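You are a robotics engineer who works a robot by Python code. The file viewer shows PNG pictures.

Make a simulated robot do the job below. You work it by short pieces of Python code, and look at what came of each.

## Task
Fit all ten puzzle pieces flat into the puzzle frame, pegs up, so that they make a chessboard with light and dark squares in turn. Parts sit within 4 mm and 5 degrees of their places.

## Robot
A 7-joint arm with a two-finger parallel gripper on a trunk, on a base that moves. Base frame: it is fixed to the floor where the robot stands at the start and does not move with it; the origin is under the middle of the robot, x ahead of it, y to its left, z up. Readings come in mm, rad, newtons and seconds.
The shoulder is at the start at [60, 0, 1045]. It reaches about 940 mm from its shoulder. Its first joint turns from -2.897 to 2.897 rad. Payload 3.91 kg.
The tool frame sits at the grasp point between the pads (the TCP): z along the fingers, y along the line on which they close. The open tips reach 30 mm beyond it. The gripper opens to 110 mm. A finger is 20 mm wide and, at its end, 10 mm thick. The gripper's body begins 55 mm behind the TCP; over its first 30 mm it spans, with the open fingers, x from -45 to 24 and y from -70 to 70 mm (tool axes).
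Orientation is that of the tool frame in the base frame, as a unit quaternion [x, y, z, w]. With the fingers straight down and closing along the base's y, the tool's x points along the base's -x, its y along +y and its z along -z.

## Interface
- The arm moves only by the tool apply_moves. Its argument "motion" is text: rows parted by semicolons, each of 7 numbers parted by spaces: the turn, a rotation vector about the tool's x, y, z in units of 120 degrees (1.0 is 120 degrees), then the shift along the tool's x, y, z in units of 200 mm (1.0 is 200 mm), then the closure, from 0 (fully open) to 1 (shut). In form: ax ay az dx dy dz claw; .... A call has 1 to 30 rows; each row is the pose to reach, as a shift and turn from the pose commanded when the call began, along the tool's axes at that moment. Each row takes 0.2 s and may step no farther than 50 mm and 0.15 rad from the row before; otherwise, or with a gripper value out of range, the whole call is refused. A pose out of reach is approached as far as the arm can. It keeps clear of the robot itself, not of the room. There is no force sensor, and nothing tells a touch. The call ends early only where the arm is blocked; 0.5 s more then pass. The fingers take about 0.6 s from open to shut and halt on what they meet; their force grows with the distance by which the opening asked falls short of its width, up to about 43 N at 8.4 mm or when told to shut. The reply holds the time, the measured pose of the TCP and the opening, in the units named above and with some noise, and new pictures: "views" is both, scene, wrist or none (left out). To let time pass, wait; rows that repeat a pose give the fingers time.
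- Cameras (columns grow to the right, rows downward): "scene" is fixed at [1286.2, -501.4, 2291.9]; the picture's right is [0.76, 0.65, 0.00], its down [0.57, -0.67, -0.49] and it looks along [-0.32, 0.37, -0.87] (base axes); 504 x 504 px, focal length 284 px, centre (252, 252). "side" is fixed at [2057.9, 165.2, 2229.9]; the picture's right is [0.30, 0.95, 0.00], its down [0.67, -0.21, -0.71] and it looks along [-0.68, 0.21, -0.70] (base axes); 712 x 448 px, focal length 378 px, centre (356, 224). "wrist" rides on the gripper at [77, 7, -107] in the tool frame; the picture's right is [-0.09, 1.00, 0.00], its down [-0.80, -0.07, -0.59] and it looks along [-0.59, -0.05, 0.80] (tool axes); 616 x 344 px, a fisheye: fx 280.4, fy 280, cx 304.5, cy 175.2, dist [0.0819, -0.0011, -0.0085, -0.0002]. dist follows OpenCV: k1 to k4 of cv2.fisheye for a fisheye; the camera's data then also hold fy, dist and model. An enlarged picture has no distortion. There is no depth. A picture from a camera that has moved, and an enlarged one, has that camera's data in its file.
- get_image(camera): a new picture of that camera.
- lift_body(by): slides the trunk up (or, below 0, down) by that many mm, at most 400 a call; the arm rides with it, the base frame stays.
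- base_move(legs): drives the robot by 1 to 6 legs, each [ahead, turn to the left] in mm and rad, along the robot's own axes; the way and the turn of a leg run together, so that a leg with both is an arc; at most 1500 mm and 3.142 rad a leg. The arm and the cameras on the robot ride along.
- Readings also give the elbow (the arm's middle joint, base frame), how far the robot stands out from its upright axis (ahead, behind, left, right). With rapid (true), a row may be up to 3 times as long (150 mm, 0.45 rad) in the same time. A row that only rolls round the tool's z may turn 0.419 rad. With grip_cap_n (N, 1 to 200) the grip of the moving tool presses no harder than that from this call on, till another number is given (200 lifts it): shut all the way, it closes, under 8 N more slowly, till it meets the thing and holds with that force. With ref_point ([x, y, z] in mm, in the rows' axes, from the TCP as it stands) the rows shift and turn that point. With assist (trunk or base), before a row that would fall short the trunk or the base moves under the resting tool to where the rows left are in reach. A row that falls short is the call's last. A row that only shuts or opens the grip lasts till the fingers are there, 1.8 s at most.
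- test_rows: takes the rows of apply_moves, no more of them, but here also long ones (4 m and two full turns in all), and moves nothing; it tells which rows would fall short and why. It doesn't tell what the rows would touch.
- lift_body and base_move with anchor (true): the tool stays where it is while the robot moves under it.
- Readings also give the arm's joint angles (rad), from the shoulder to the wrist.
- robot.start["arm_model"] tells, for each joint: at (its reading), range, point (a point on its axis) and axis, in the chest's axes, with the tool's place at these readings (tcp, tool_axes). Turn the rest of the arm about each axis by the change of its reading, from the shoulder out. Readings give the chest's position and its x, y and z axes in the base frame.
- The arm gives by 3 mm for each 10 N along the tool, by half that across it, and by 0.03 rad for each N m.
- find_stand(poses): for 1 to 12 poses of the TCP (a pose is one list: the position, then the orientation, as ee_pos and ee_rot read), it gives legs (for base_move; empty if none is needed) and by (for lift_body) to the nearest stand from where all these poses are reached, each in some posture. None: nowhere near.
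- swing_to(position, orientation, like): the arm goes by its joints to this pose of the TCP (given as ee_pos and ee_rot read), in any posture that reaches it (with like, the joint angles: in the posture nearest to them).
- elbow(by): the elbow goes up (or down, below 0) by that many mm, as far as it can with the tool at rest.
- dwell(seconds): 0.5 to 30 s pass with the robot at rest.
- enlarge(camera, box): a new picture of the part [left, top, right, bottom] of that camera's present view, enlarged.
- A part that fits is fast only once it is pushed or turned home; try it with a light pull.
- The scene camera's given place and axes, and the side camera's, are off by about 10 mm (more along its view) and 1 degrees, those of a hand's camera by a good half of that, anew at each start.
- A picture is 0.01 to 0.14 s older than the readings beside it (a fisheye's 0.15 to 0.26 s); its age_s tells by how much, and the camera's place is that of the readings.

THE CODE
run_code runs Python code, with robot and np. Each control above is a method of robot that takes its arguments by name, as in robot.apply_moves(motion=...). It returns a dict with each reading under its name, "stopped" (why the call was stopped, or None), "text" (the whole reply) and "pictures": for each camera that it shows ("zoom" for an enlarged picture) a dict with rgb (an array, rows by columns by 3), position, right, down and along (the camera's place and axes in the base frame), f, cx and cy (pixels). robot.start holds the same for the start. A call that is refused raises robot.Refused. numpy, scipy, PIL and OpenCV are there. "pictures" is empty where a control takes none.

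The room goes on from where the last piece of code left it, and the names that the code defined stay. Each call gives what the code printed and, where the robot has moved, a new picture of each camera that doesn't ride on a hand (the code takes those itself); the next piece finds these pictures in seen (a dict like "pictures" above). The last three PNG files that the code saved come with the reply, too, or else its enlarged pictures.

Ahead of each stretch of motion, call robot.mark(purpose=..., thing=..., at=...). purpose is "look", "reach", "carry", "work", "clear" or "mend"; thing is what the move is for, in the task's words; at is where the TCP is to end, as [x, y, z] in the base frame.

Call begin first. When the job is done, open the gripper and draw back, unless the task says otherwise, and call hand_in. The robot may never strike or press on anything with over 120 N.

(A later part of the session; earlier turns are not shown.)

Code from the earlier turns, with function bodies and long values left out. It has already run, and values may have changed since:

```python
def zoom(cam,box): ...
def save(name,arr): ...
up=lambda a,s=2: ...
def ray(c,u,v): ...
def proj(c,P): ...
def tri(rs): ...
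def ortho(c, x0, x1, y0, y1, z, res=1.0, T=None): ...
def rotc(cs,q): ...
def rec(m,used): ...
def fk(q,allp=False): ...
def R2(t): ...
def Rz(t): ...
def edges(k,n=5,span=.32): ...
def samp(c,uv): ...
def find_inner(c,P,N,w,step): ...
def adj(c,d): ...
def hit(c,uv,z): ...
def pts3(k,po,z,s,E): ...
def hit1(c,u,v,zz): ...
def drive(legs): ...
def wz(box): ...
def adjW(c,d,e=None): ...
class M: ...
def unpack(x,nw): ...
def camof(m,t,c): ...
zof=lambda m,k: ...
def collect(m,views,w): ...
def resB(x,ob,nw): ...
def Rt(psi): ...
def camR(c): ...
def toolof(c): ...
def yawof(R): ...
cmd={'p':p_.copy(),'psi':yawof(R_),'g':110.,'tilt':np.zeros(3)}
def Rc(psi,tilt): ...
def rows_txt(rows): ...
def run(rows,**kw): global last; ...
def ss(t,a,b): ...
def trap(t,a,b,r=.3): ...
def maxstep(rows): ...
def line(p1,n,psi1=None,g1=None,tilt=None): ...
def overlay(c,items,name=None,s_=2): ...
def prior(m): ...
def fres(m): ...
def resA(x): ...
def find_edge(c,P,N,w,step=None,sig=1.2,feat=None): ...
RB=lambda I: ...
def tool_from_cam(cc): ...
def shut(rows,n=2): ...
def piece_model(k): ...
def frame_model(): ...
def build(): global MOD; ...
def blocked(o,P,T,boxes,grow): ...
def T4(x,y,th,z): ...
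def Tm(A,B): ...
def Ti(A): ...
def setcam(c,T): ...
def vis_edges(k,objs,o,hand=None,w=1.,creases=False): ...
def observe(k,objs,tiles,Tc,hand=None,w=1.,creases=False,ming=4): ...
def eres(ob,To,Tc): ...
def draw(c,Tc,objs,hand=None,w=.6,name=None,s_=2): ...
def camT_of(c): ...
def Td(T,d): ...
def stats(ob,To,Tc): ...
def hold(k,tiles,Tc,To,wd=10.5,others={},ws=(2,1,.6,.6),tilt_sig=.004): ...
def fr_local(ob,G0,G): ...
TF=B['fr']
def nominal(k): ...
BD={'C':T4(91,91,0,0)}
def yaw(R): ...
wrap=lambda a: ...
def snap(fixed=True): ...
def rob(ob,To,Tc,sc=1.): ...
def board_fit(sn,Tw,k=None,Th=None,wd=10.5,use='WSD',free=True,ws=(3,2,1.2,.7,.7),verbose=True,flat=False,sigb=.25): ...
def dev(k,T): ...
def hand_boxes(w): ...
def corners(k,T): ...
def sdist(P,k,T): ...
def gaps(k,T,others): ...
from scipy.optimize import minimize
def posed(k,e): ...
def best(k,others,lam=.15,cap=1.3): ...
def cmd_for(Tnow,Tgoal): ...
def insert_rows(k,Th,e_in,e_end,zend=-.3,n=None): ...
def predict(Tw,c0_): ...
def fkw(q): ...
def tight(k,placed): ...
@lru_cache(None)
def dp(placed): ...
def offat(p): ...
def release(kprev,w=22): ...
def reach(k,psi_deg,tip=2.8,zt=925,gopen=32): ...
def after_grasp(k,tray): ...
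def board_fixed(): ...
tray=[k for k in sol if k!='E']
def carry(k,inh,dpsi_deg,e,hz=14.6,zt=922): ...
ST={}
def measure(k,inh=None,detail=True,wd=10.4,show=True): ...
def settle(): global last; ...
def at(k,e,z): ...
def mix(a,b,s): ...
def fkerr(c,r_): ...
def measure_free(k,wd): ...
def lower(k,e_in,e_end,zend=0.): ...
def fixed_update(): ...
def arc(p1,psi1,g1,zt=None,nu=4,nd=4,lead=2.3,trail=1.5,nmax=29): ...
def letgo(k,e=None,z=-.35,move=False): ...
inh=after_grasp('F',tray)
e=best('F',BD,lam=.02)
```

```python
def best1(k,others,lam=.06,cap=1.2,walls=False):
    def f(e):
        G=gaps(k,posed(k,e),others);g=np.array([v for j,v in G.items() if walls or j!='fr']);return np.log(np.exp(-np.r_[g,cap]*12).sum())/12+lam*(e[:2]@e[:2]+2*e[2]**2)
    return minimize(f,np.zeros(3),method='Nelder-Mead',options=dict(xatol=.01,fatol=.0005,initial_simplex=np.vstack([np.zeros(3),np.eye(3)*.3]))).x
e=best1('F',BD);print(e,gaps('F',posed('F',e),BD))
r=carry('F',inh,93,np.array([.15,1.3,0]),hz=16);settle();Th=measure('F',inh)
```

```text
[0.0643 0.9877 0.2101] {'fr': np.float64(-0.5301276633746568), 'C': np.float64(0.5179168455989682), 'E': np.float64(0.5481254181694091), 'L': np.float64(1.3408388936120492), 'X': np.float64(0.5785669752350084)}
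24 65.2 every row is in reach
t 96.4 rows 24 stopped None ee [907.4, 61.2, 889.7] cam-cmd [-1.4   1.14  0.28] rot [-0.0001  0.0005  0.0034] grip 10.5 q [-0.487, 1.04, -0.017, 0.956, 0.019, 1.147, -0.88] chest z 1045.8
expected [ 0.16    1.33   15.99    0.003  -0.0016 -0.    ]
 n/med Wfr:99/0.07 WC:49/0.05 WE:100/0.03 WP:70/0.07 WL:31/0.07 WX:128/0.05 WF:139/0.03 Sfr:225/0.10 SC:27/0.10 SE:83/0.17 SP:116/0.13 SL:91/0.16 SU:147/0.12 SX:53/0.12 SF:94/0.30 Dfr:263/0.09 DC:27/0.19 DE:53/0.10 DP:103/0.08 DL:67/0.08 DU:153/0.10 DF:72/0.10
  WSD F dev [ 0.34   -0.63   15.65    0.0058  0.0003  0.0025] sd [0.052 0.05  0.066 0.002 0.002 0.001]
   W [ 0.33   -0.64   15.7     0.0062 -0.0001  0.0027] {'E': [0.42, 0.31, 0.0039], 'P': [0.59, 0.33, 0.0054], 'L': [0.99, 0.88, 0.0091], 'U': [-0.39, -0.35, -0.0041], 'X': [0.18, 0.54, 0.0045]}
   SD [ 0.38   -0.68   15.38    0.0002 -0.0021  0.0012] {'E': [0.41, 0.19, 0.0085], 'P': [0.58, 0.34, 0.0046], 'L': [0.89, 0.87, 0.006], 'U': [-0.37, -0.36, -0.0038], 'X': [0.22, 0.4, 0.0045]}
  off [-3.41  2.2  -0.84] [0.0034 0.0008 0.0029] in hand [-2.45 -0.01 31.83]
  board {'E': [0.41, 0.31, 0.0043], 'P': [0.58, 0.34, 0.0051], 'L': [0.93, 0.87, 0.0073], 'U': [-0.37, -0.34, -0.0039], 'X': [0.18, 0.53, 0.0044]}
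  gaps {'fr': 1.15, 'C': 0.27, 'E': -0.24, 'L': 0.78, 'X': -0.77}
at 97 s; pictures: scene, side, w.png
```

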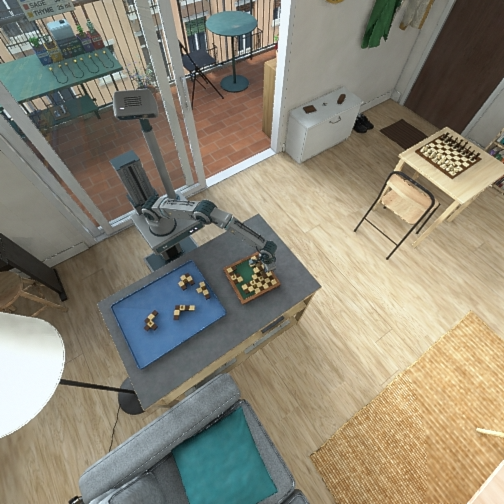

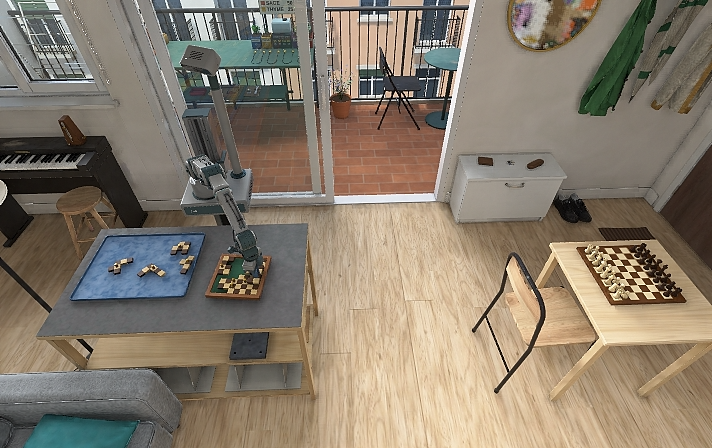

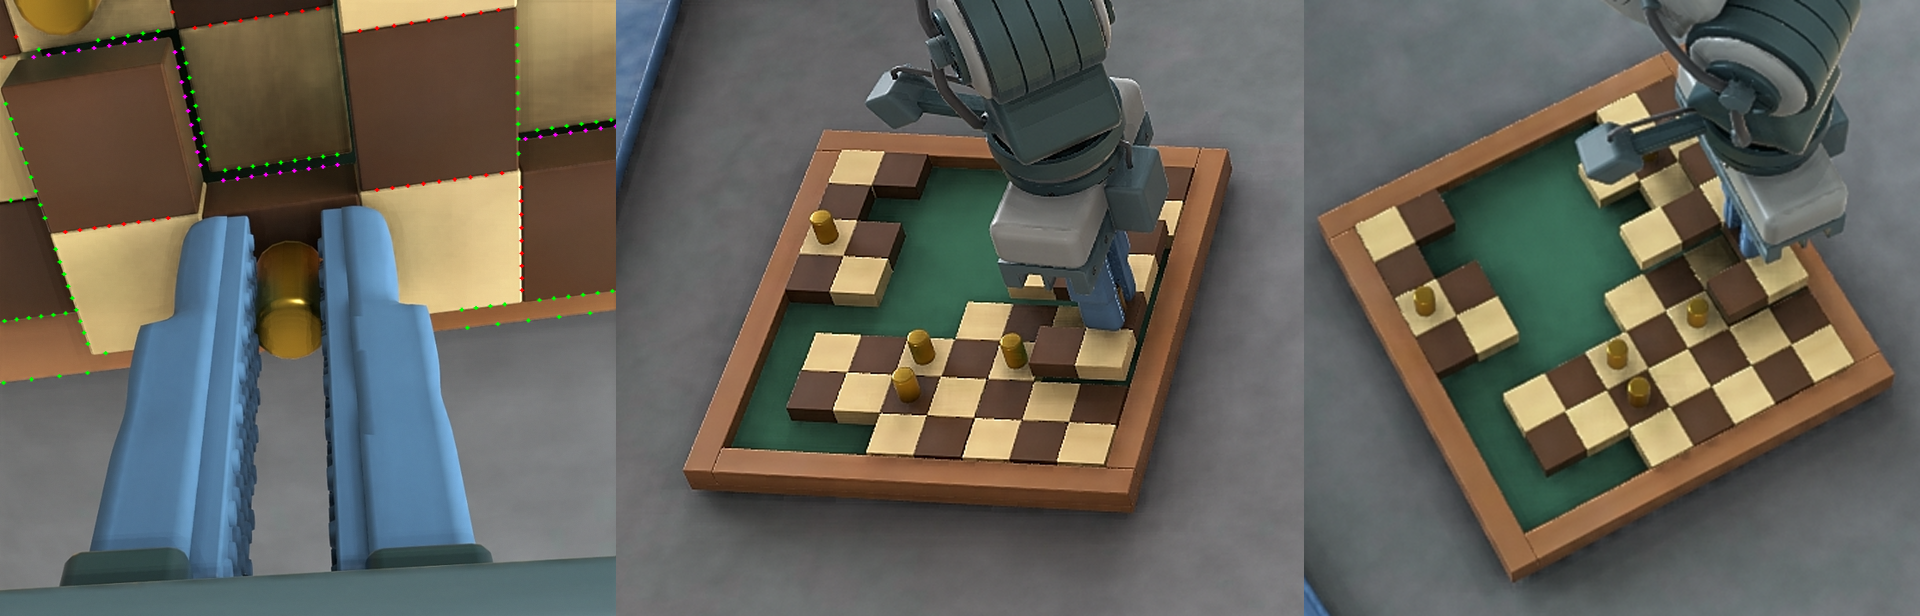

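```python
def nudge(k,e,z,n=2,**kw):
    T0=ST['Th'];d=dev(k,T0);e0=np.r_[d[:2],d[5]*50];e=np.array([a if a is not None else b for a,b in zip(e,e0)],float)
    run([at(k,mix(e0,e,ss(i,0,n)),d[2]+(z-d[2])*ss(i,0,n)) for i in range(1,n+1)]);settle();return measure(k,**kw)
Th=nudge('F',[.1,1.1,None],13.0,n=3)
```

```text
t 97.7 rows 3 stopped None ee [908.8, 63.1, 886.7] cam-cmd [-3.22  2.74  0.81] rot [0.0009 0.003  0.0057] grip 10.5 q [-0.49, 1.047, -0.017, 0.951, 0.019, 1.145, -0.876] chest z 1045.8
expected [ 0.1     1.1    13.      0.0058  0.0003  0.0025]
 n/med Wfr:96/0.07 WC:52/0.06 WE:90/0.03 WP:70/0.04 WL:30/0.06 WX:128/0.05 WF:130/0.04 Sfr:227/0.10 SC:27/0.09 SE:87/0.16 SP:116/0.14 SL:91/0.15 SU:147/0.11 SX:54/0.14 SF:66/0.19 Dfr:249/0.09 DC:18/0.19 DE:55/0.10 DP:103/0.07 DL:68/0.08 DU:155/0.10 DF:44/0.17
  WSD F dev [-0.53    1.94   12.78    0.0066  0.0005  0.0029] sd [0.056 0.052 0.074 0.003 0.002 0.001]
   W [-0.54    1.95   12.79    0.0068 -0.0001  0.0028] {'E': [0.42, 0.3, 0.0042], 'P': [0.59, 0.34, 0.005], 'L': [0.99, 0.89, 0.0092], 'U': [-0.37, -0.34, -0.0039], 'X': [0.19, 0.54, 0.0044]}
   SD [-0.53    1.9    12.45   -0.0004  0.0036  0.0033] {'E': [0.4, 0.28, 0.0067], 'P': [0.57, 0.35, 0.0046], 'L': [0.88, 0.88, 0.0063], 'U': [-0.37, -0.36, -0.004], 'X': [0.22, 0.45, 0.0037]}
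  off [-3.69  3.2  -1.05] [0.0036 0.0008 0.0029] in hand [-2.46  0.01 31.84]
  board {'E': [0.41, 0.3, 0.0046], 'P': [0.58, 0.34, 0.0048], 'L': [0.92, 0.87, 0.0074], 'U': [-0.37, -0.34, -0.0041], 'X': [0.19, 0.53, 0.0044]}
  gaps {'fr': -1.43, 'C': 1.13, 'E': -0.12, 'L': 2.54, 'X': -0.02}
at 98 s; pictures: scene, side, w.png
```

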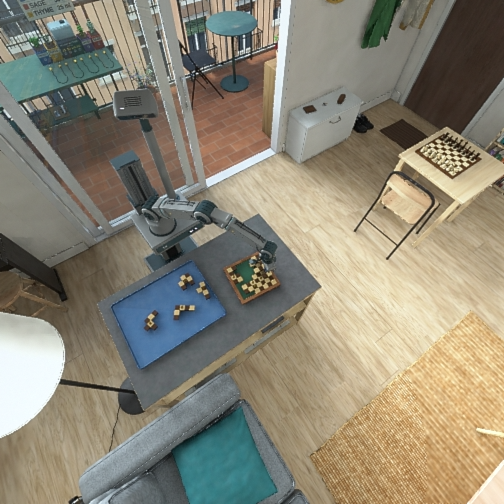

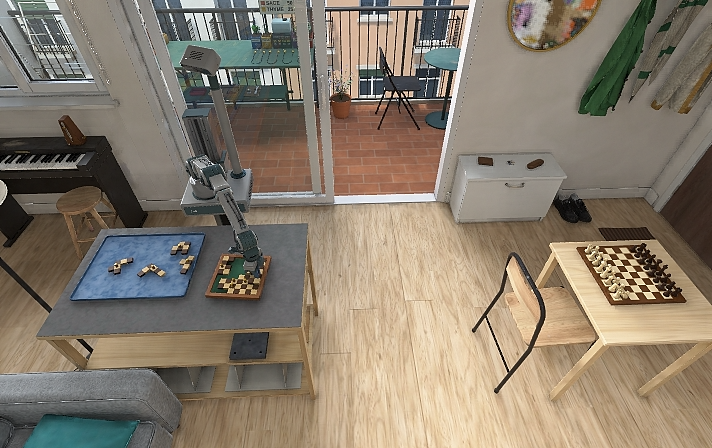

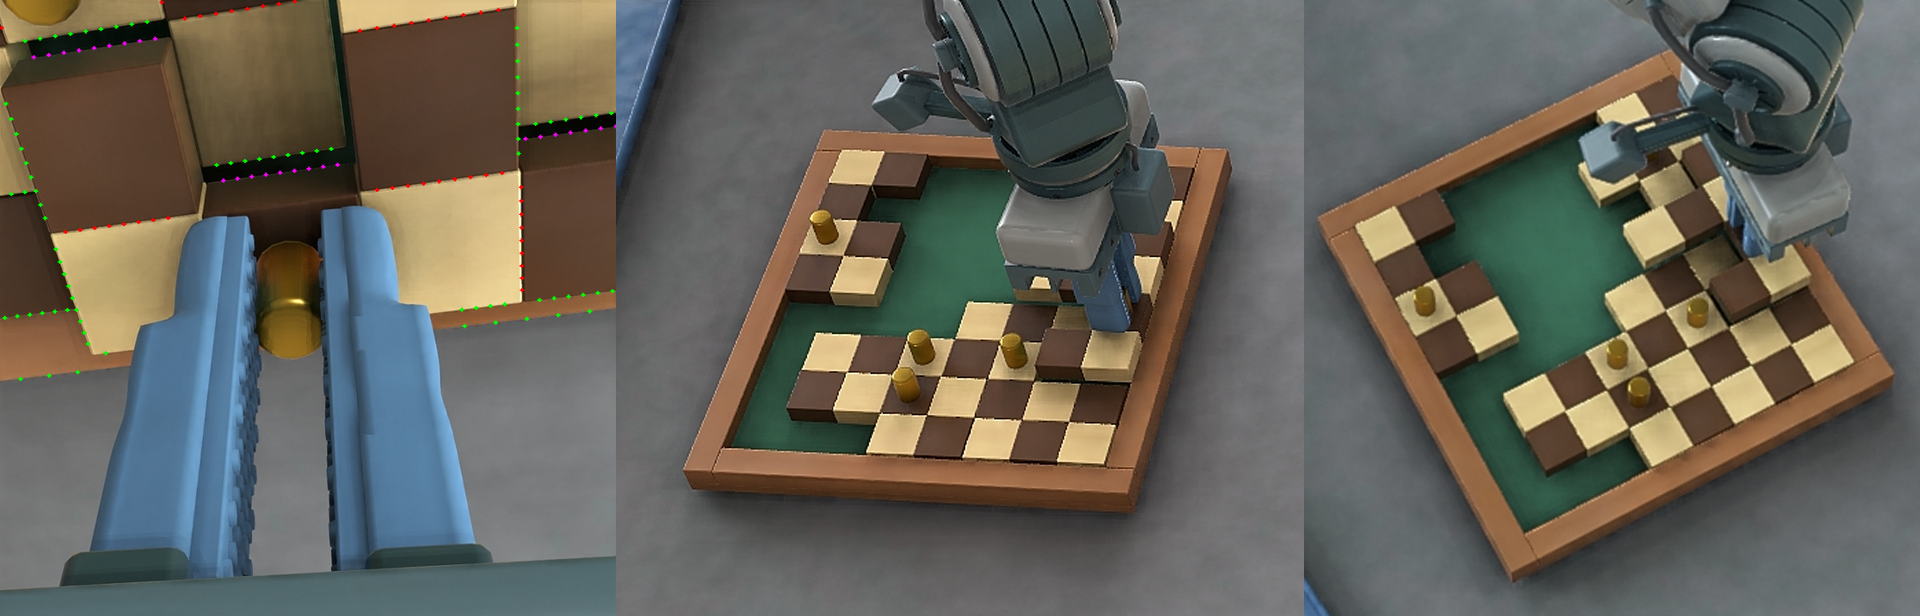

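```python
def radial():
    v=TF[0].T@(cmd['p']-[250,-122,0]);return v[:2]/np.linalg.norm(v[:2])
d=dev('F',Th);e=np.r_[d[:2]+radial()*.8,d[5]*50];print(e)
run([at('F',e,12.7),at('F',e,11.8),at('F',e,10.6)]);settle();Th=measure('F')
```

```text
[0.1131 2.4159 0.145 ]
t 98.9 rows 3 stopped None ee [910.7, 63.0, 885.6] cam-cmd [-1.99  2.82 -1.17] rot [0.     0.003  0.0056] grip 10.5 q [-0.492, 1.052, -0.017, 0.944, 0.019, 1.147, -0.876] chest z 1045.8
expected [ 0.11    2.42   10.6     0.0066  0.0005  0.0029]
 n/med Wfr:96/0.07 WC:48/0.06 WE:103/0.03 WP:70/0.07 WL:29/0.05 WX:130/0.05 WF:130/0.03 Sfr:226/0.10 SC:27/0.11 SE:87/0.20 SP:116/0.13 SL:91/0.14 SU:147/0.11 SX:58/0.14 SF:66/0.16 Dfr:247/0.09 DC:18/0.20 DE:55/0.10 DP:103/0.08 DL:68/0.07 DU:155/0.10 DF:27/0.21
  WSD F dev [ 0.12    2.79   11.25    0.0064  0.0022  0.0036] sd [0.056 0.056 0.08  0.003 0.002 0.001]
   W [ 0.08    2.74   11.37    0.0068 -0.      0.0029] {'E': [0.42, 0.31, 0.0043], 'P': [0.61, 0.35, 0.0051], 'L': [0.98, 0.9, 0.0095], 'U': [-0.37, -0.34, -0.0041], 'X': [0.2, 0.55, 0.0044]}
   SD [-0.01    2.86   10.65    0.0007  0.0065  0.0025] {'E': [0.42, 0.29, 0.0064], 'P': [0.57, 0.35, 0.0044], 'L': [0.88, 0.87, 0.0062], 'U': [-0.37, -0.35, -0.0039], 'X': [0.23, 0.41, 0.0047]}
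  off [-3.58  3.52 -0.33] [0.0034 0.0009 0.0029] in hand [-2.5  -0.02 31.92]
  board {'E': [0.42, 0.31, 0.0046], 'P': [0.59, 0.36, 0.0047], 'L': [0.9, 0.89, 0.0074], 'U': [-0.37, -0.34, -0.0039], 'X': [0.22, 0.55, 0.0044]}
  gaps {'fr': -2.31, 'C': 0.46, 'E': 0.55, 'L': 2.92, 'X': 0.63}
at 99 s; pictures: scene, side, w.png
```

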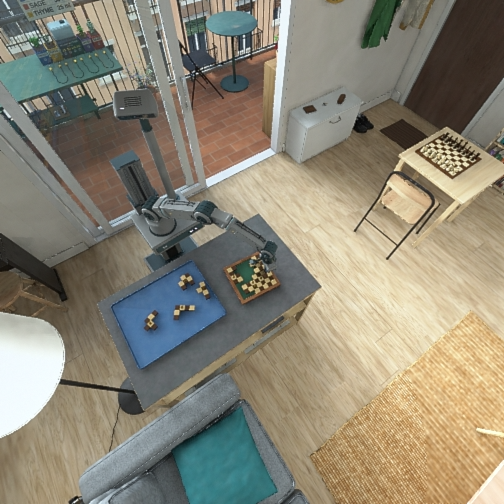

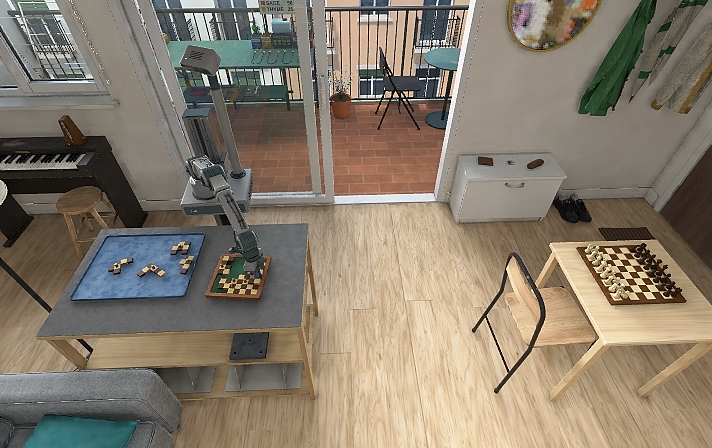

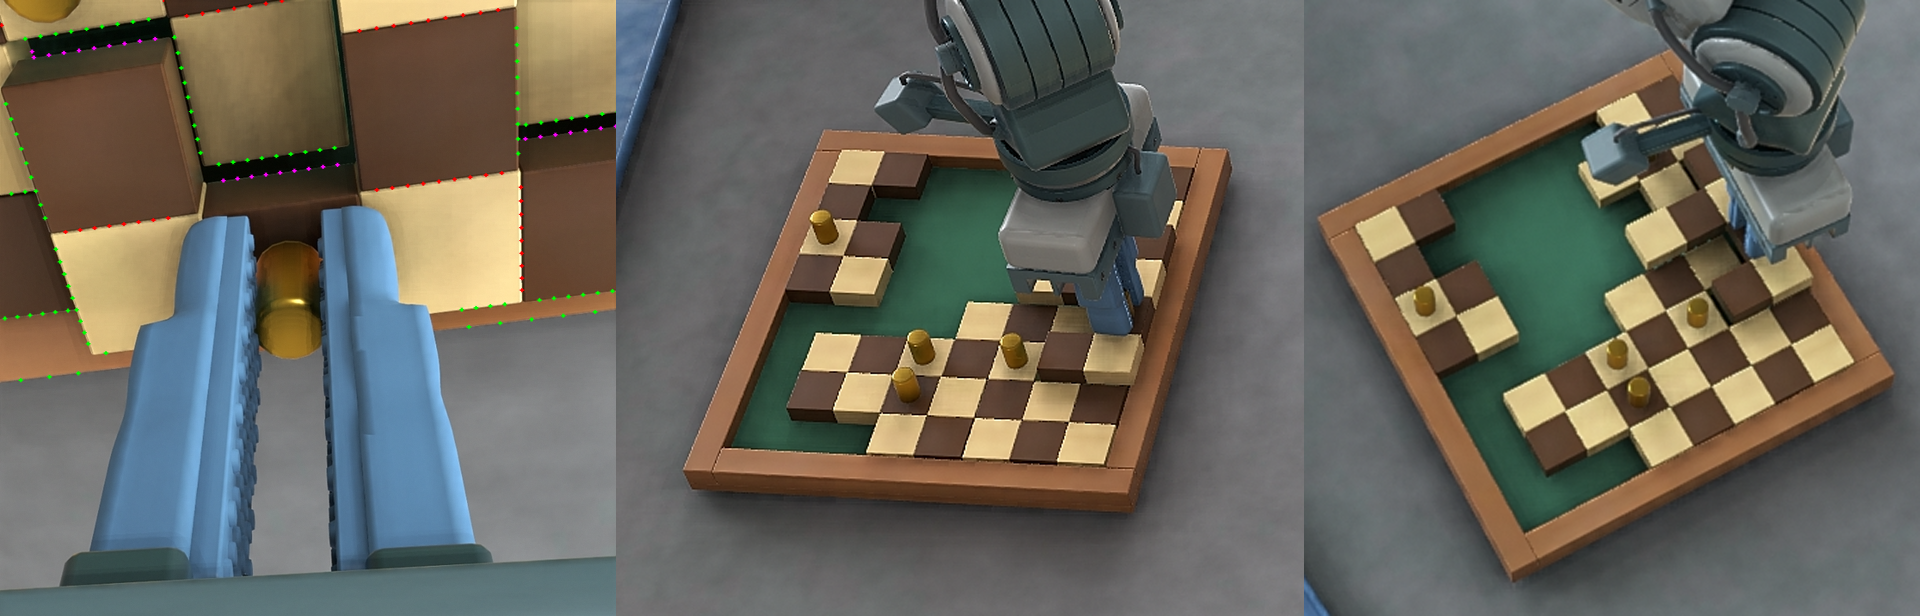

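```python
d=dev('F',Th);e0=np.r_[d[:2],d[5]*50];e1=np.array([.05,.3,e0[2]])
run([at('F',mix(e0,e1,s),z) for s,z in((.15,10.7),(.5,10.5),(.85,10.4),(1,10.2))]);settle();Th=measure('F')
```

```text
t 100.3 rows 4 stopped None ee [909.5, 61.8, 883.6] cam-cmd [-0.85  4.27 -0.47] rot [0.0008 0.003  0.0046] grip 10.5 q [-0.489, 1.052, -0.016, 0.953, 0.019, 1.14, -0.878] chest z 1045.8
expected [ 0.05    0.3    10.2     0.0064  0.0022  0.0036]
 n/med Wfr:95/0.08 WC:50/0.06 WE:99/0.03 WP:71/0.07 WL:30/0.06 WX:129/0.05 WF:103/0.04 Sfr:225/0.10 SC:27/0.11 SE:85/0.13 SP:116/0.14 SL:91/0.15 SU:147/0.12 SX:56/0.17 SF:50/0.24 Dfr:247/0.08 DC:18/0.21 DE:53/0.09 DP:103/0.07 DL:67/0.09 DU:153/0.10 DF:26/0.05
  WSD F dev [0.2    1.11   9.14   0.0057 0.0012 0.0027] sd [0.056 0.055 0.078 0.003 0.002 0.001]
   W [0.2    1.14   9.13   0.006  0.0009 0.0028] {'E': [0.41, 0.29, 0.0048], 'P': [0.62, 0.37, 0.0053], 'L': [1.0, 0.93, 0.0094], 'U': [-0.37, -0.34, -0.0039], 'X': [0.22, 0.57, 0.0041]}
   SD [ 0.18    1.03    8.77   -0.0069  0.0092  0.002 ] {'E': [0.43, 0.2, 0.0078], 'P': [0.58, 0.36, 0.0047], 'L': [0.88, 0.89, 0.0062], 'U': [-0.38, -0.34, -0.004], 'X': [0.23, 0.42, 0.0043]}
  off [-3.12  4.28 -1.46] [0.0036 0.0011 0.003 ] in hand [-2.43 -0.02 31.85]
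  board {'E': [0.41, 0.27, 0.0053], 'P': [0.6, 0.36, 0.005], 'L': [0.91, 0.89, 0.0075], 'U': [-0.37, -0.33, -0.004], 'X': [0.21, 0.54, 0.0041]}
  gaps {'fr': -0.59, 'C': 0.4, 'E': 0.61, 'L': 1.42, 'X': 0.68}
at 101 s; pictures: scene, side, w.png
```

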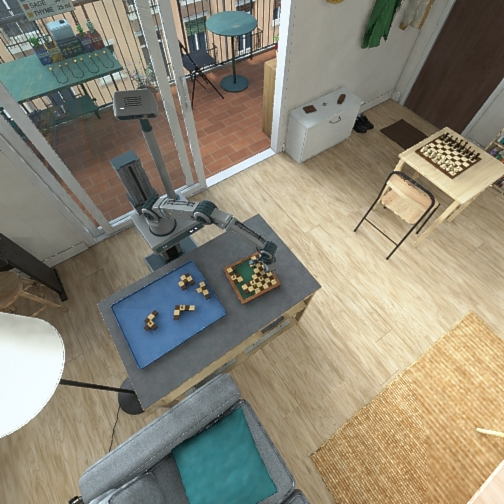

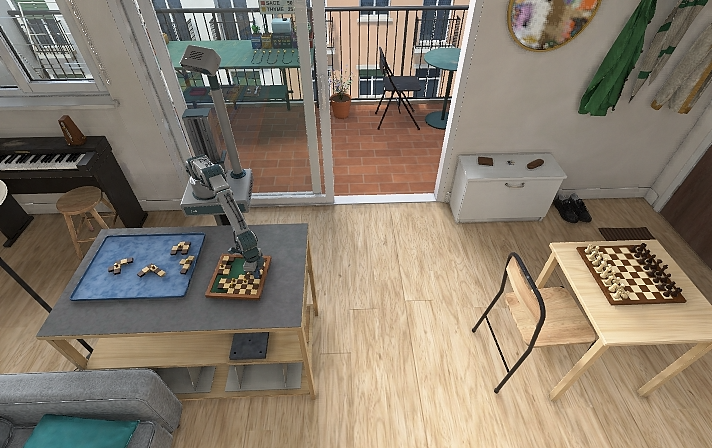

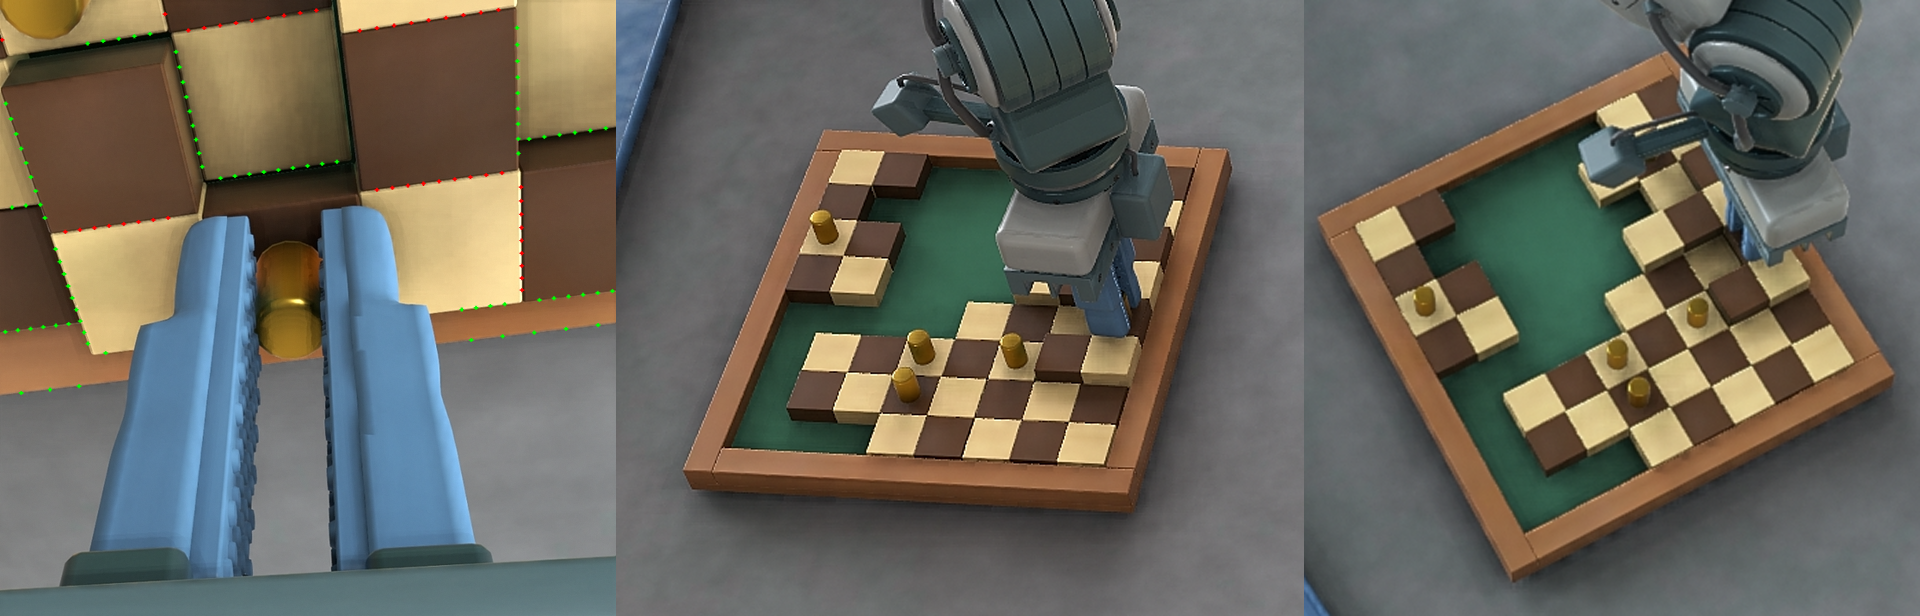

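```python
d=dev('F',Th);e0=np.r_[d[:2],d[5]*50];e1=np.array([.12,.1,e0[2]])
run([at('F',mix(e0,e1,s),z) for s,z in((.6,9.4),(1,9.2),(1,7.5),(1,5.))]);settle();Th=measure('F')
```

```text
t 102.0 rows 4 stopped None ee [909.0, 59.4, 879.2] cam-cmd [-2.    2.   -0.65] rot [0.0017 0.0023 0.0054] grip 10.5 q [-0.487, 1.051, -0.016, 0.965, 0.019, 1.127, -0.88] chest z 1045.8
expected [0.12   0.1    5.     0.0057 0.0012 0.0027]
 n/med Wfr:97/0.08 WC:52/0.06 WE:101/0.05 WP:71/0.05 WL:31/0.06 WX:129/0.07 WF:103/0.03 Sfr:225/0.11 SC:27/0.10 SE:79/0.14 SP:116/0.13 SL:91/0.15 SU:147/0.13 SX:56/0.24 SF:50/0.18 Dfr:248/0.08 DC:18/0.18 DE:53/0.11 DP:103/0.07 DL:67/0.13 DU:153/0.10 DF:25/0.07
  WSD F dev [-0.22   -0.65    5.98    0.0061  0.001   0.0027] sd [0.054 0.055 0.076 0.003 0.002 0.001]
   W [-0.17   -0.56    5.93    0.0058  0.0008  0.0025] {'E': [0.42, 0.07, 0.0045], 'P': [0.63, 0.45, 0.0053], 'L': [1.02, 0.79, 0.0081], 'U': [-0.37, -0.33, -0.004], 'X': [0.18, -0.15, -0.0041]}
   SD [-0.23   -0.71    5.65   -0.0067  0.0063  0.003 ] {'E': [0.41, -0.03, 0.0069], 'P': [0.59, 0.38, 0.0046], 'L': [0.86, 0.65, 0.0044], 'U': [-0.38, -0.31, -0.0042], 'X': [0.12, 0.08, 0.0027]}
  off [-3.7   3.7  -0.47] [0.0034 0.0009 0.0027] in hand [-2.43 -0.01 31.86]
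  board {'E': [0.4, 0.01, 0.005], 'P': [0.6, 0.39, 0.005], 'L': [0.9, 0.68, 0.0056], 'U': [-0.37, -0.3, -0.0042], 'X': [0.13, -0.23, -0.0037]}
  gaps {'fr': 1.17, 'C': 0.83, 'E': -0.13, 'L': 1.37, 'X': -0.04}
at 103 s; pictures: scene, side, w.png
```

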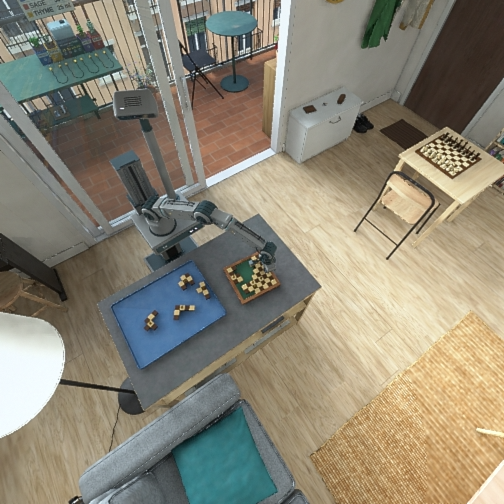

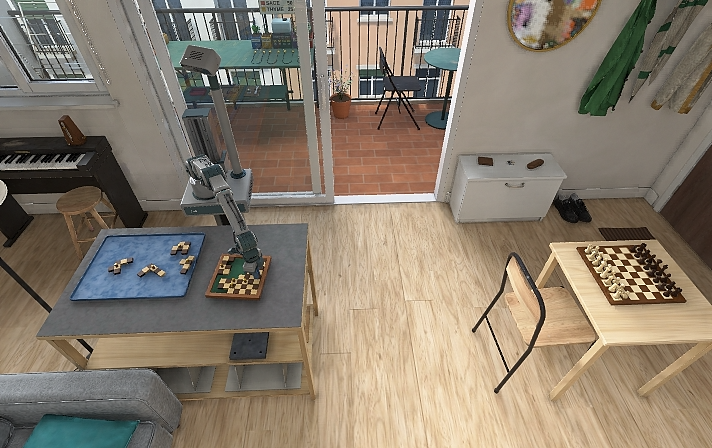

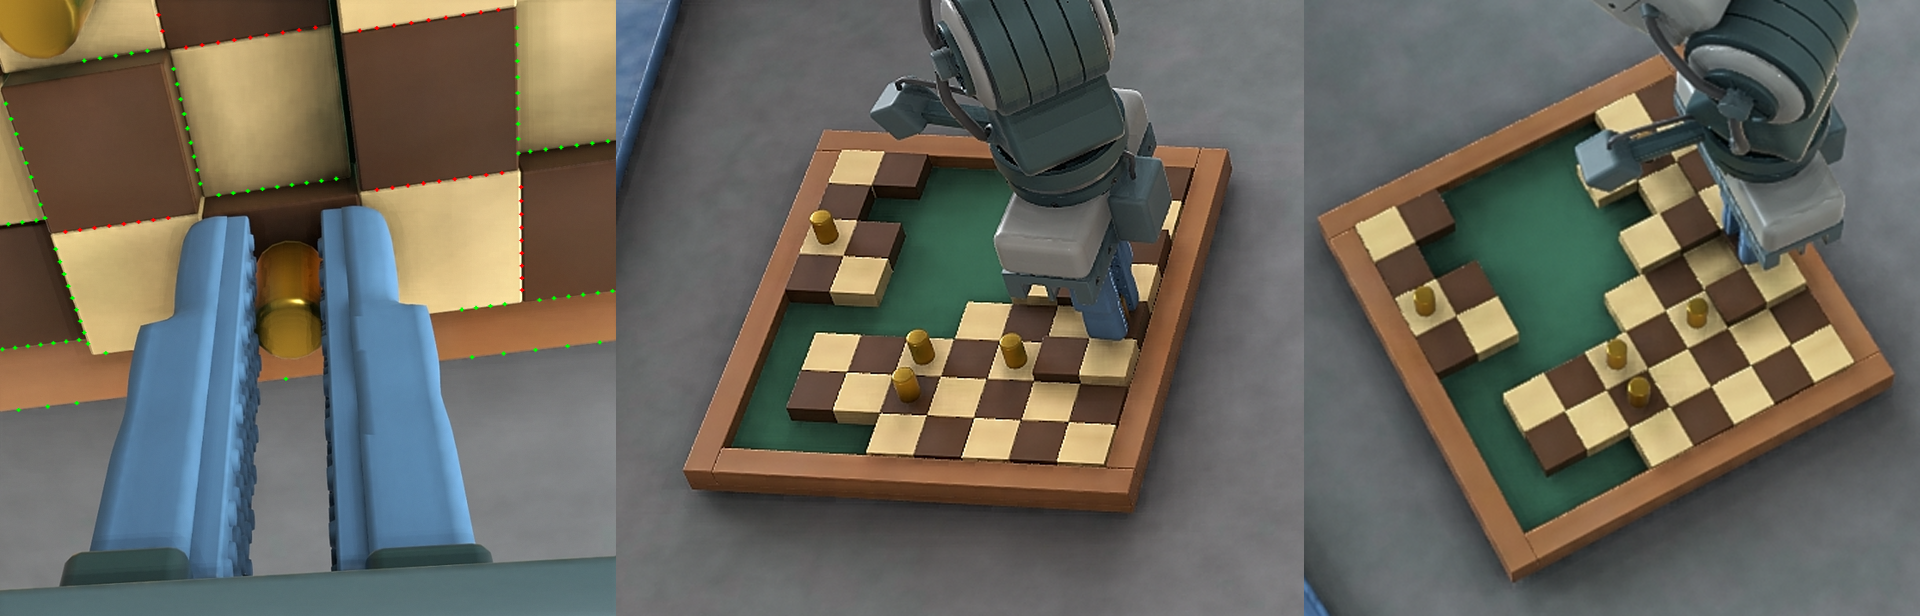

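```python
d=dev('F',Th);e0=np.r_[d[:2],d[5]*50];e1=np.array([.3,.15,e0[2]])
run([at('F',mix(e0,e1,s),z) for s,z in((.3,4.5),(.7,2.),(1,.5),(1,0.))]);settle();Th=measure('F')
```

```text
t 103.7 rows 4 stopped None ee [910.0, 60.6, 874.7] cam-cmd [-1.03  2.47  0.57] rot [0.0017 0.0039 0.0038] grip 10.5 q [-0.487, 1.063, -0.016, 0.956, 0.017, 1.124, -0.88] chest z 1045.8
expected [0.3    0.15   0.     0.0061 0.001  0.0027]
 n/med Wfr:96/0.07 WC:47/0.06 WE:98/0.03 WP:72/0.06 WL:31/0.06 WX:131/0.07 WF:76/0.03 Sfr:224/0.12 SC:27/0.15 SE:79/0.15 SP:116/0.13 SL:91/0.17 SU:147/0.12 SX:61/0.22 SF:33/0.19 Dfr:244/0.08 DC:18/0.19 DE:54/0.11 DP:103/0.08 DL:67/0.10 DU:153/0.10 DF:9/0.06
  WSD F dev [0.69   0.11   0.54   0.0068 0.002  0.0036] sd [0.058 0.06  0.091 0.003 0.002 0.001]
   W [0.73   0.17   0.49   0.0076 0.002  0.0036] {'E': [0.43, 0.01, 0.0045], 'P': [0.63, 0.37, 0.0055], 'L': [1.0, 0.69, 0.0075], 'U': [-0.37, -0.3, -0.0042], 'X': [0.14, -0.26, -0.0032]}
   SD [ 0.34    0.05    0.21   -0.0012  0.0022  0.0009] {'E': [0.39, -0.02, 0.0059], 'P': [0.58, 0.37, 0.0047], 'L': [0.86, 0.62, 0.0041], 'U': [-0.38, -0.32, -0.004], 'X': [0.01, -0.51, -0.0032]}
  off [-3.3   3.48  0.07] [0.0039 0.001  0.0031] in hand [-2.43  0.05 31.86]
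  board {'E': [0.41, -0.01, 0.0048], 'P': [0.6, 0.34, 0.005], 'L': [0.89, 0.63, 0.0055], 'U': [-0.37, -0.3, -0.0042], 'X': [0.09, -0.31, -0.003]}
  gaps {'fr': 0.37, 'C': -0.07, 'E': 0.13, 'L': 0.5, 'X': 0.87}
at 104 s; pictures: scene, side, w.png
```

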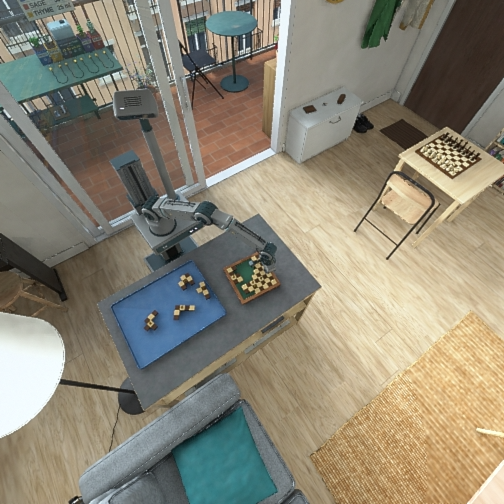

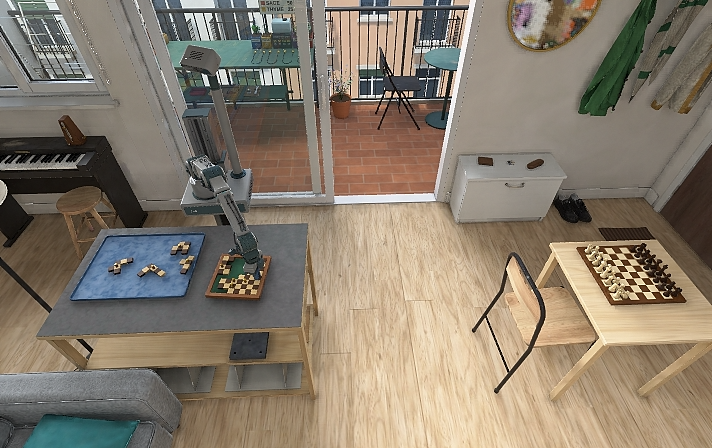

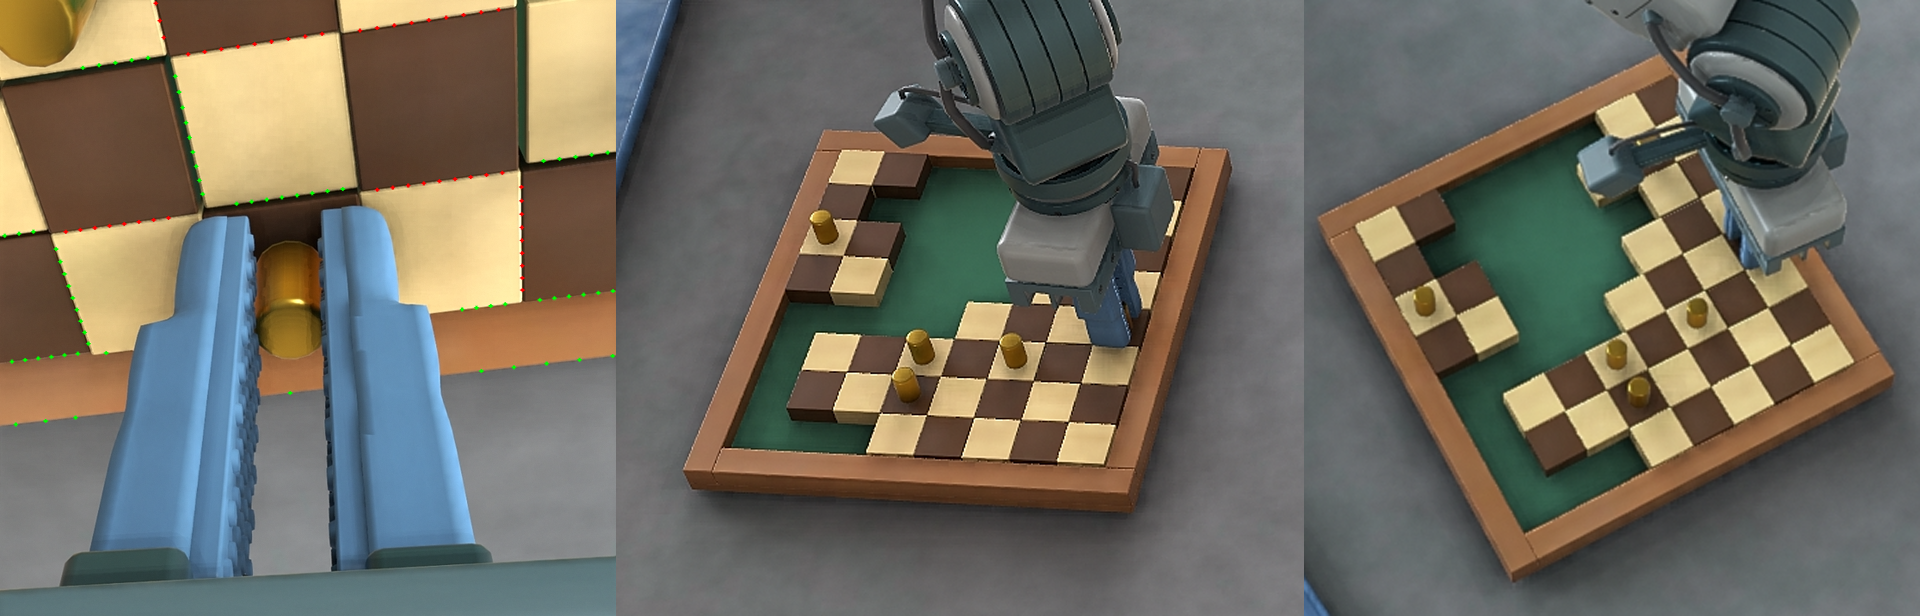

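```python
letgo('F',[.5,.2,.15],z=-.3)
r=reach('A',-18,tip=2.5);settle()
inh=after_grasp('A',tray);snf=fixed_update()
e=best1('A',BD);print(e,gaps('A',posed('A',e),BD))
```

```text
t 105.2 rows 3 stopped None ee [910.0, 61.7, 874.1] cam-cmd [-0.97  3.16 -0.45] rot [-0.0009  0.0008  0.0047] grip 20.6 q [-0.489, 1.066, -0.016, 0.955, 0.017, 1.124, -0.878] chest z 1045.8
20 every row is in reach
t 110.1 rows 21 stopped None ee [601.5, -277.2, 869.5] cam-cmd [-2.22  2.8  -0.2 ] rot [-0.0029 -0.0017  0.0024] grip 10.6 q [-0.113, 0.464, -0.37, 2.258, 0.363, 0.468, -0.443] chest z 1045.8
{'Y': (24, 0.02), 'A': (109, 0.04), 'Z': (51, 0.05)} in hand [-1.28  0.02 32.85] moved [0.15 0.69] 0.0037 off [-2.62  3.71  0.08] [-0.0048 -0.0015  0.0035]
 n/med Sfr:260/0.09 SC:27/0.13 SE:90/0.12 SP:116/0.11 SL:91/0.13 SU:147/0.12 SX:124/0.12 SF:83/0.12 Dfr:314/0.10 DC:18/0.15 DE:72/0.13 DP:103/0.08 DL:76/0.10 DU:174/0.10 DX:105/0.10 DF:63/0.11
  E was [ 0.41   -0.01    0.0048] now [0.37   0.04   0.0044]
  P was [0.6   0.34  0.005] now [0.57   0.34   0.0048]
  L was [0.89   0.63   0.0055] now [0.86   0.59   0.0033]
  U was [-0.37   -0.3    -0.0042] now [-0.38  -0.34  -0.004]
  X was [ 0.09  -0.31  -0.003] now [ 0.06   -0.39   -0.0028]
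  F was [0.5   0.2   0.003] now [0.59   0.21   0.0029]
[-0.0902 -0.6274 -0.142 ] {'fr': np.float64(0.4200982822474657), 'X': np.float64(0.6394628613019151), 'F': np.float64(1.3278194849513127)}
at 111 s; pictures: scene, side, w.png
```

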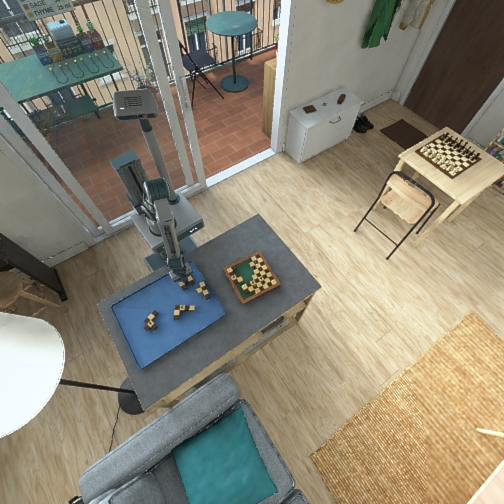

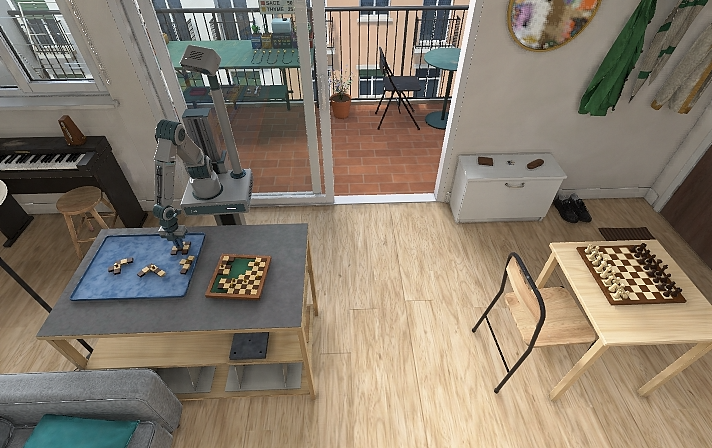

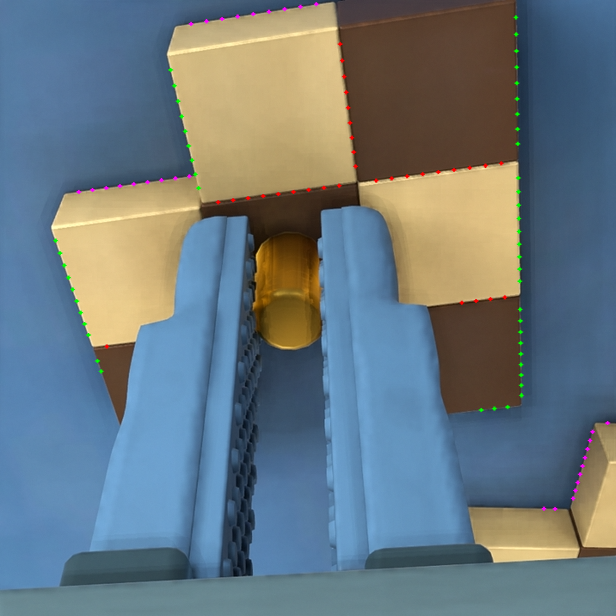

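```python
r=carry('A',inh,83,np.array([0,-2.,0]),hz=15.3);settle();Th=measure('A',inh)
```

```text
19 64.8 every row is in reach
t 114.8 rows 19 stopped None ee [807.4, 15.2, 888.7] cam-cmd [-1.57  3.48 -0.28] rot [0.0017 0.0025 0.0009] grip 10.6 q [-0.475, 0.744, -0.033, 1.552, 0.035, 0.848, -0.915] chest z 1044.5
expected [ 0.01   -1.98   15.29   -0.0026  0.0043  0.    ]
 n/med Wfr:113/0.06 WC:20/0.05 WE:96/0.04 WP:97/0.05 WL:100/0.07 WU:81/0.03 WX:24/0.04 WF:36/0.07 WA:109/0.06 Sfr:206/0.09 SC:27/0.11 SE:90/0.09 SP:116/0.11 SL:91/0.15 SU:147/0.14 SX:10/0.10 SF:83/0.10 SA:60/0.21 Dfr:260/0.10 DC:18/0.17 DE:72/0.12 DP:103/0.08 DL:76/0.10 DU:144/0.09 DX:93/0.12 DF:63/0.10 DA:108/0.13
  WSD A dev [ 0.09   -1.79   15.47    0.0018  0.0038 -0.0027] sd [0.052 0.065 0.072 0.002 0.002 0.001]
   W [ 0.15   -1.6    15.11    0.0061  0.0033 -0.0022] {'E': [0.3, 0.12, 0.0041], 'P': [0.61, 0.36, 0.0059], 'L': [1.0, 0.63, 0.0058], 'U': [-0.44, -0.4, -0.0039], 'X': [-0.06, -0.41, -0.0014], 'F': [0.59, 0.29, 0.0024]}
   SD [ 0.28   -1.86   15.63   -0.0025  0.0043 -0.0016] {'E': [0.38, 0.04, 0.0047], 'P': [0.58, 0.36, 0.0045], 'L': [0.88, 0.6, 0.0036], 'U': [-0.38, -0.33, -0.0042], 'X': [0.11, -0.35, -0.0025], 'F': [0.61, 0.22, 0.0031]}
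  off [-2.63  3.5  -0.14] [ 0.0041 -0.0005 -0.0009] in hand [-1.24  0.01 32.82]
  board {'E': [0.33, 0.1, 0.004], 'P': [0.58, 0.35, 0.0054], 'L': [0.99, 0.61, 0.0053], 'U': [-0.42, -0.4, -0.0041], 'X': [-0.01, -0.37, -0.0017], 'F': [0.6, 0.26, 0.003]}
  gaps {'fr': 0.61, 'X': 0.41, 'F': 1.16}
at 115 s; pictures: scene, side, w.png
```

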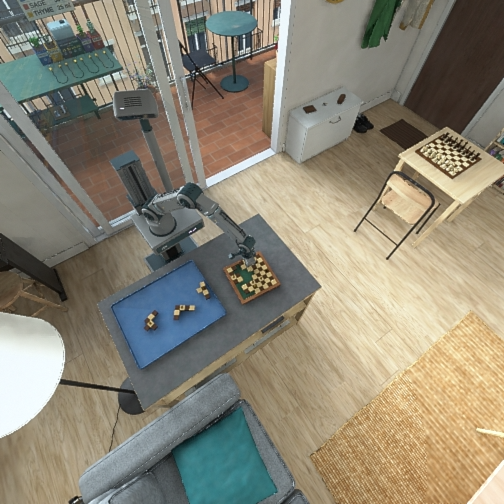

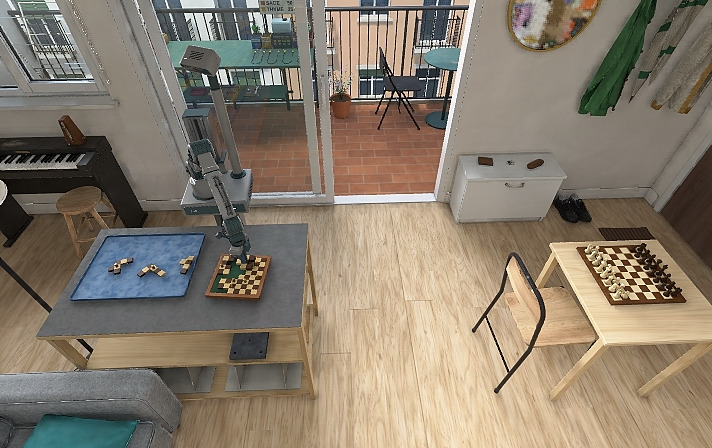

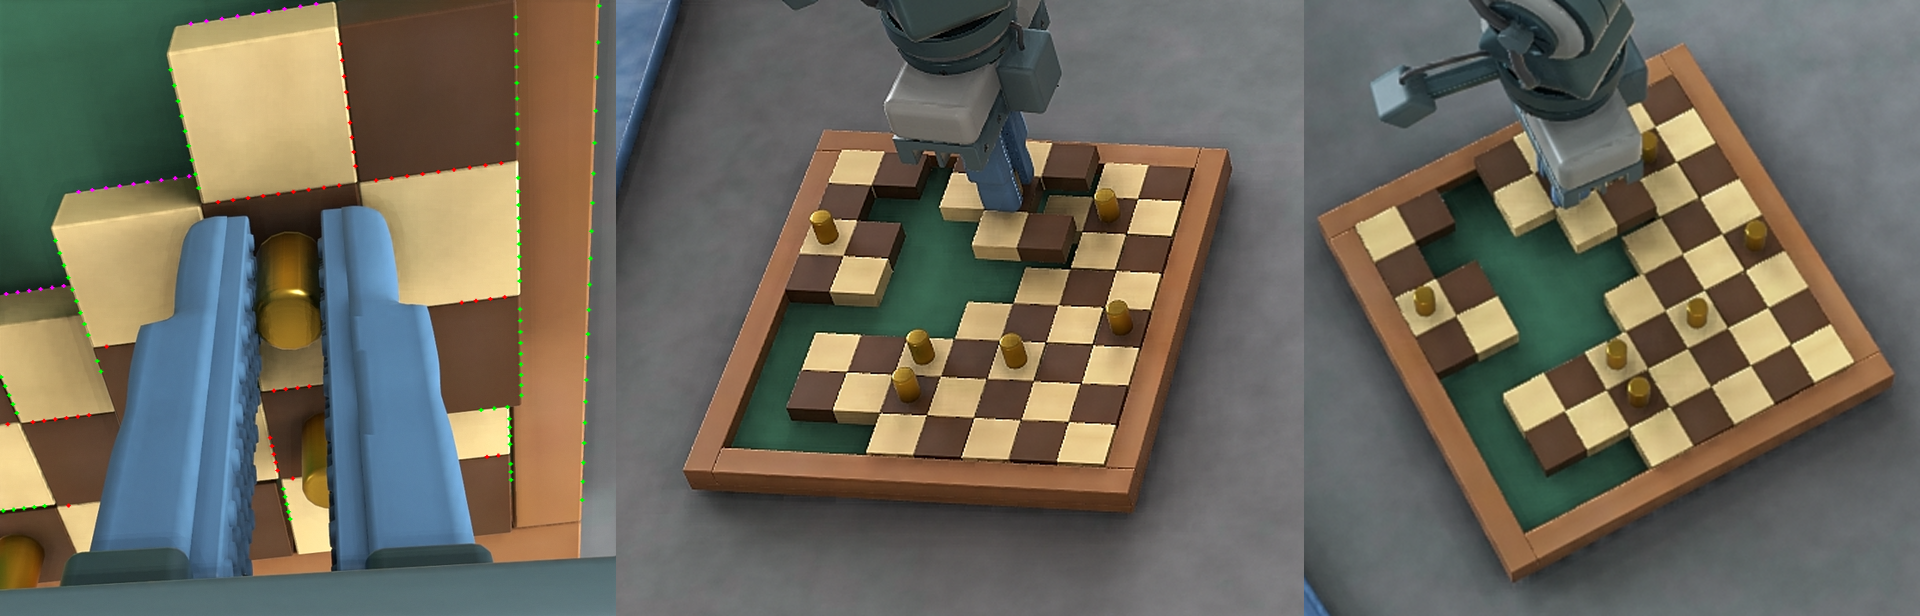

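```python
d=dev('A',Th);e=np.r_[d[:2]-radial()*.15,d[5]*50]
run([at('A',e,z) for z in(14.2,12.2,10.2,9.)]);settle();Th=measure('A')
```

```text
t 116.4 rows 4 stopped None ee [805.4, 14.5, 883.0] cam-cmd [-2.27  1.87 -0.45] rot [0.003  0.0008 0.0015] grip 10.6 q [-0.473, 0.749, -0.033, 1.562, 0.035, 0.831, -0.916] chest z 1044.5
expected [-0.03   -1.88    9.      0.0018  0.0038 -0.0027]
 n/med Wfr:108/0.08 WC:7/0.04 WE:83/0.04 WP:87/0.05 WL:100/0.06 WU:85/0.04 WX:19/0.03 WF:22/0.08 WA:109/0.05 Sfr:205/0.09 SC:27/0.12 SE:90/0.11 SP:116/0.12 SL:91/0.14 SU:147/0.13 SX:11/0.09 SF:83/0.11 SA:51/0.23 Dfr:258/0.09 DC:18/0.15 DE:72/0.12 DP:103/0.07 DL:76/0.09 DU:140/0.10 DX:94/0.14 DF:63/0.10 DA:73/0.11
  WSD A dev [-1.01   -3.6     8.5     0.0021  0.0022 -0.0037] sd [0.053 0.067 0.077 0.002 0.002 0.001]
   W [-0.93   -3.44    8.28    0.0058  0.0035 -0.0026] {'E': [0.32, 0.11, 0.003], 'P': [0.62, 0.35, 0.0059], 'L': [1.04, 0.66, 0.0055], 'U': [-0.4, -0.37, -0.0043], 'X': [-0.33, -0.46, -0.0033], 'F': [0.62, 0.4, 0.0029]}
   SD [-0.82   -3.68    8.62   -0.0031  0.0043 -0.0032] {'E': [0.39, 0.05, 0.0046], 'P': [0.6, 0.37, 0.0047], 'L': [0.89, 0.61, 0.0037], 'U': [-0.37, -0.33, -0.0042], 'X': [-0.14, -0.45, -0.0087], 'F': [0.63, 0.23, 0.0035]}
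  off [-4.18  2.22 -0.55] [ 0.0038  0.     -0.0012] in hand [-1.29 -0.01 32.91]
  board {'E': [0.33, 0.06, 0.0036], 'P': [0.58, 0.34, 0.0053], 'L': [1.0, 0.62, 0.005], 'U': [-0.41, -0.38, -0.0043], 'X': [-0.33, -0.46, -0.0087], 'F': [0.61, 0.28, 0.003]}
  gaps {'fr': -0.53, 'X': 0.25, 'F': 2.25}
at 117 s; pictures: scene, side, w.png
```

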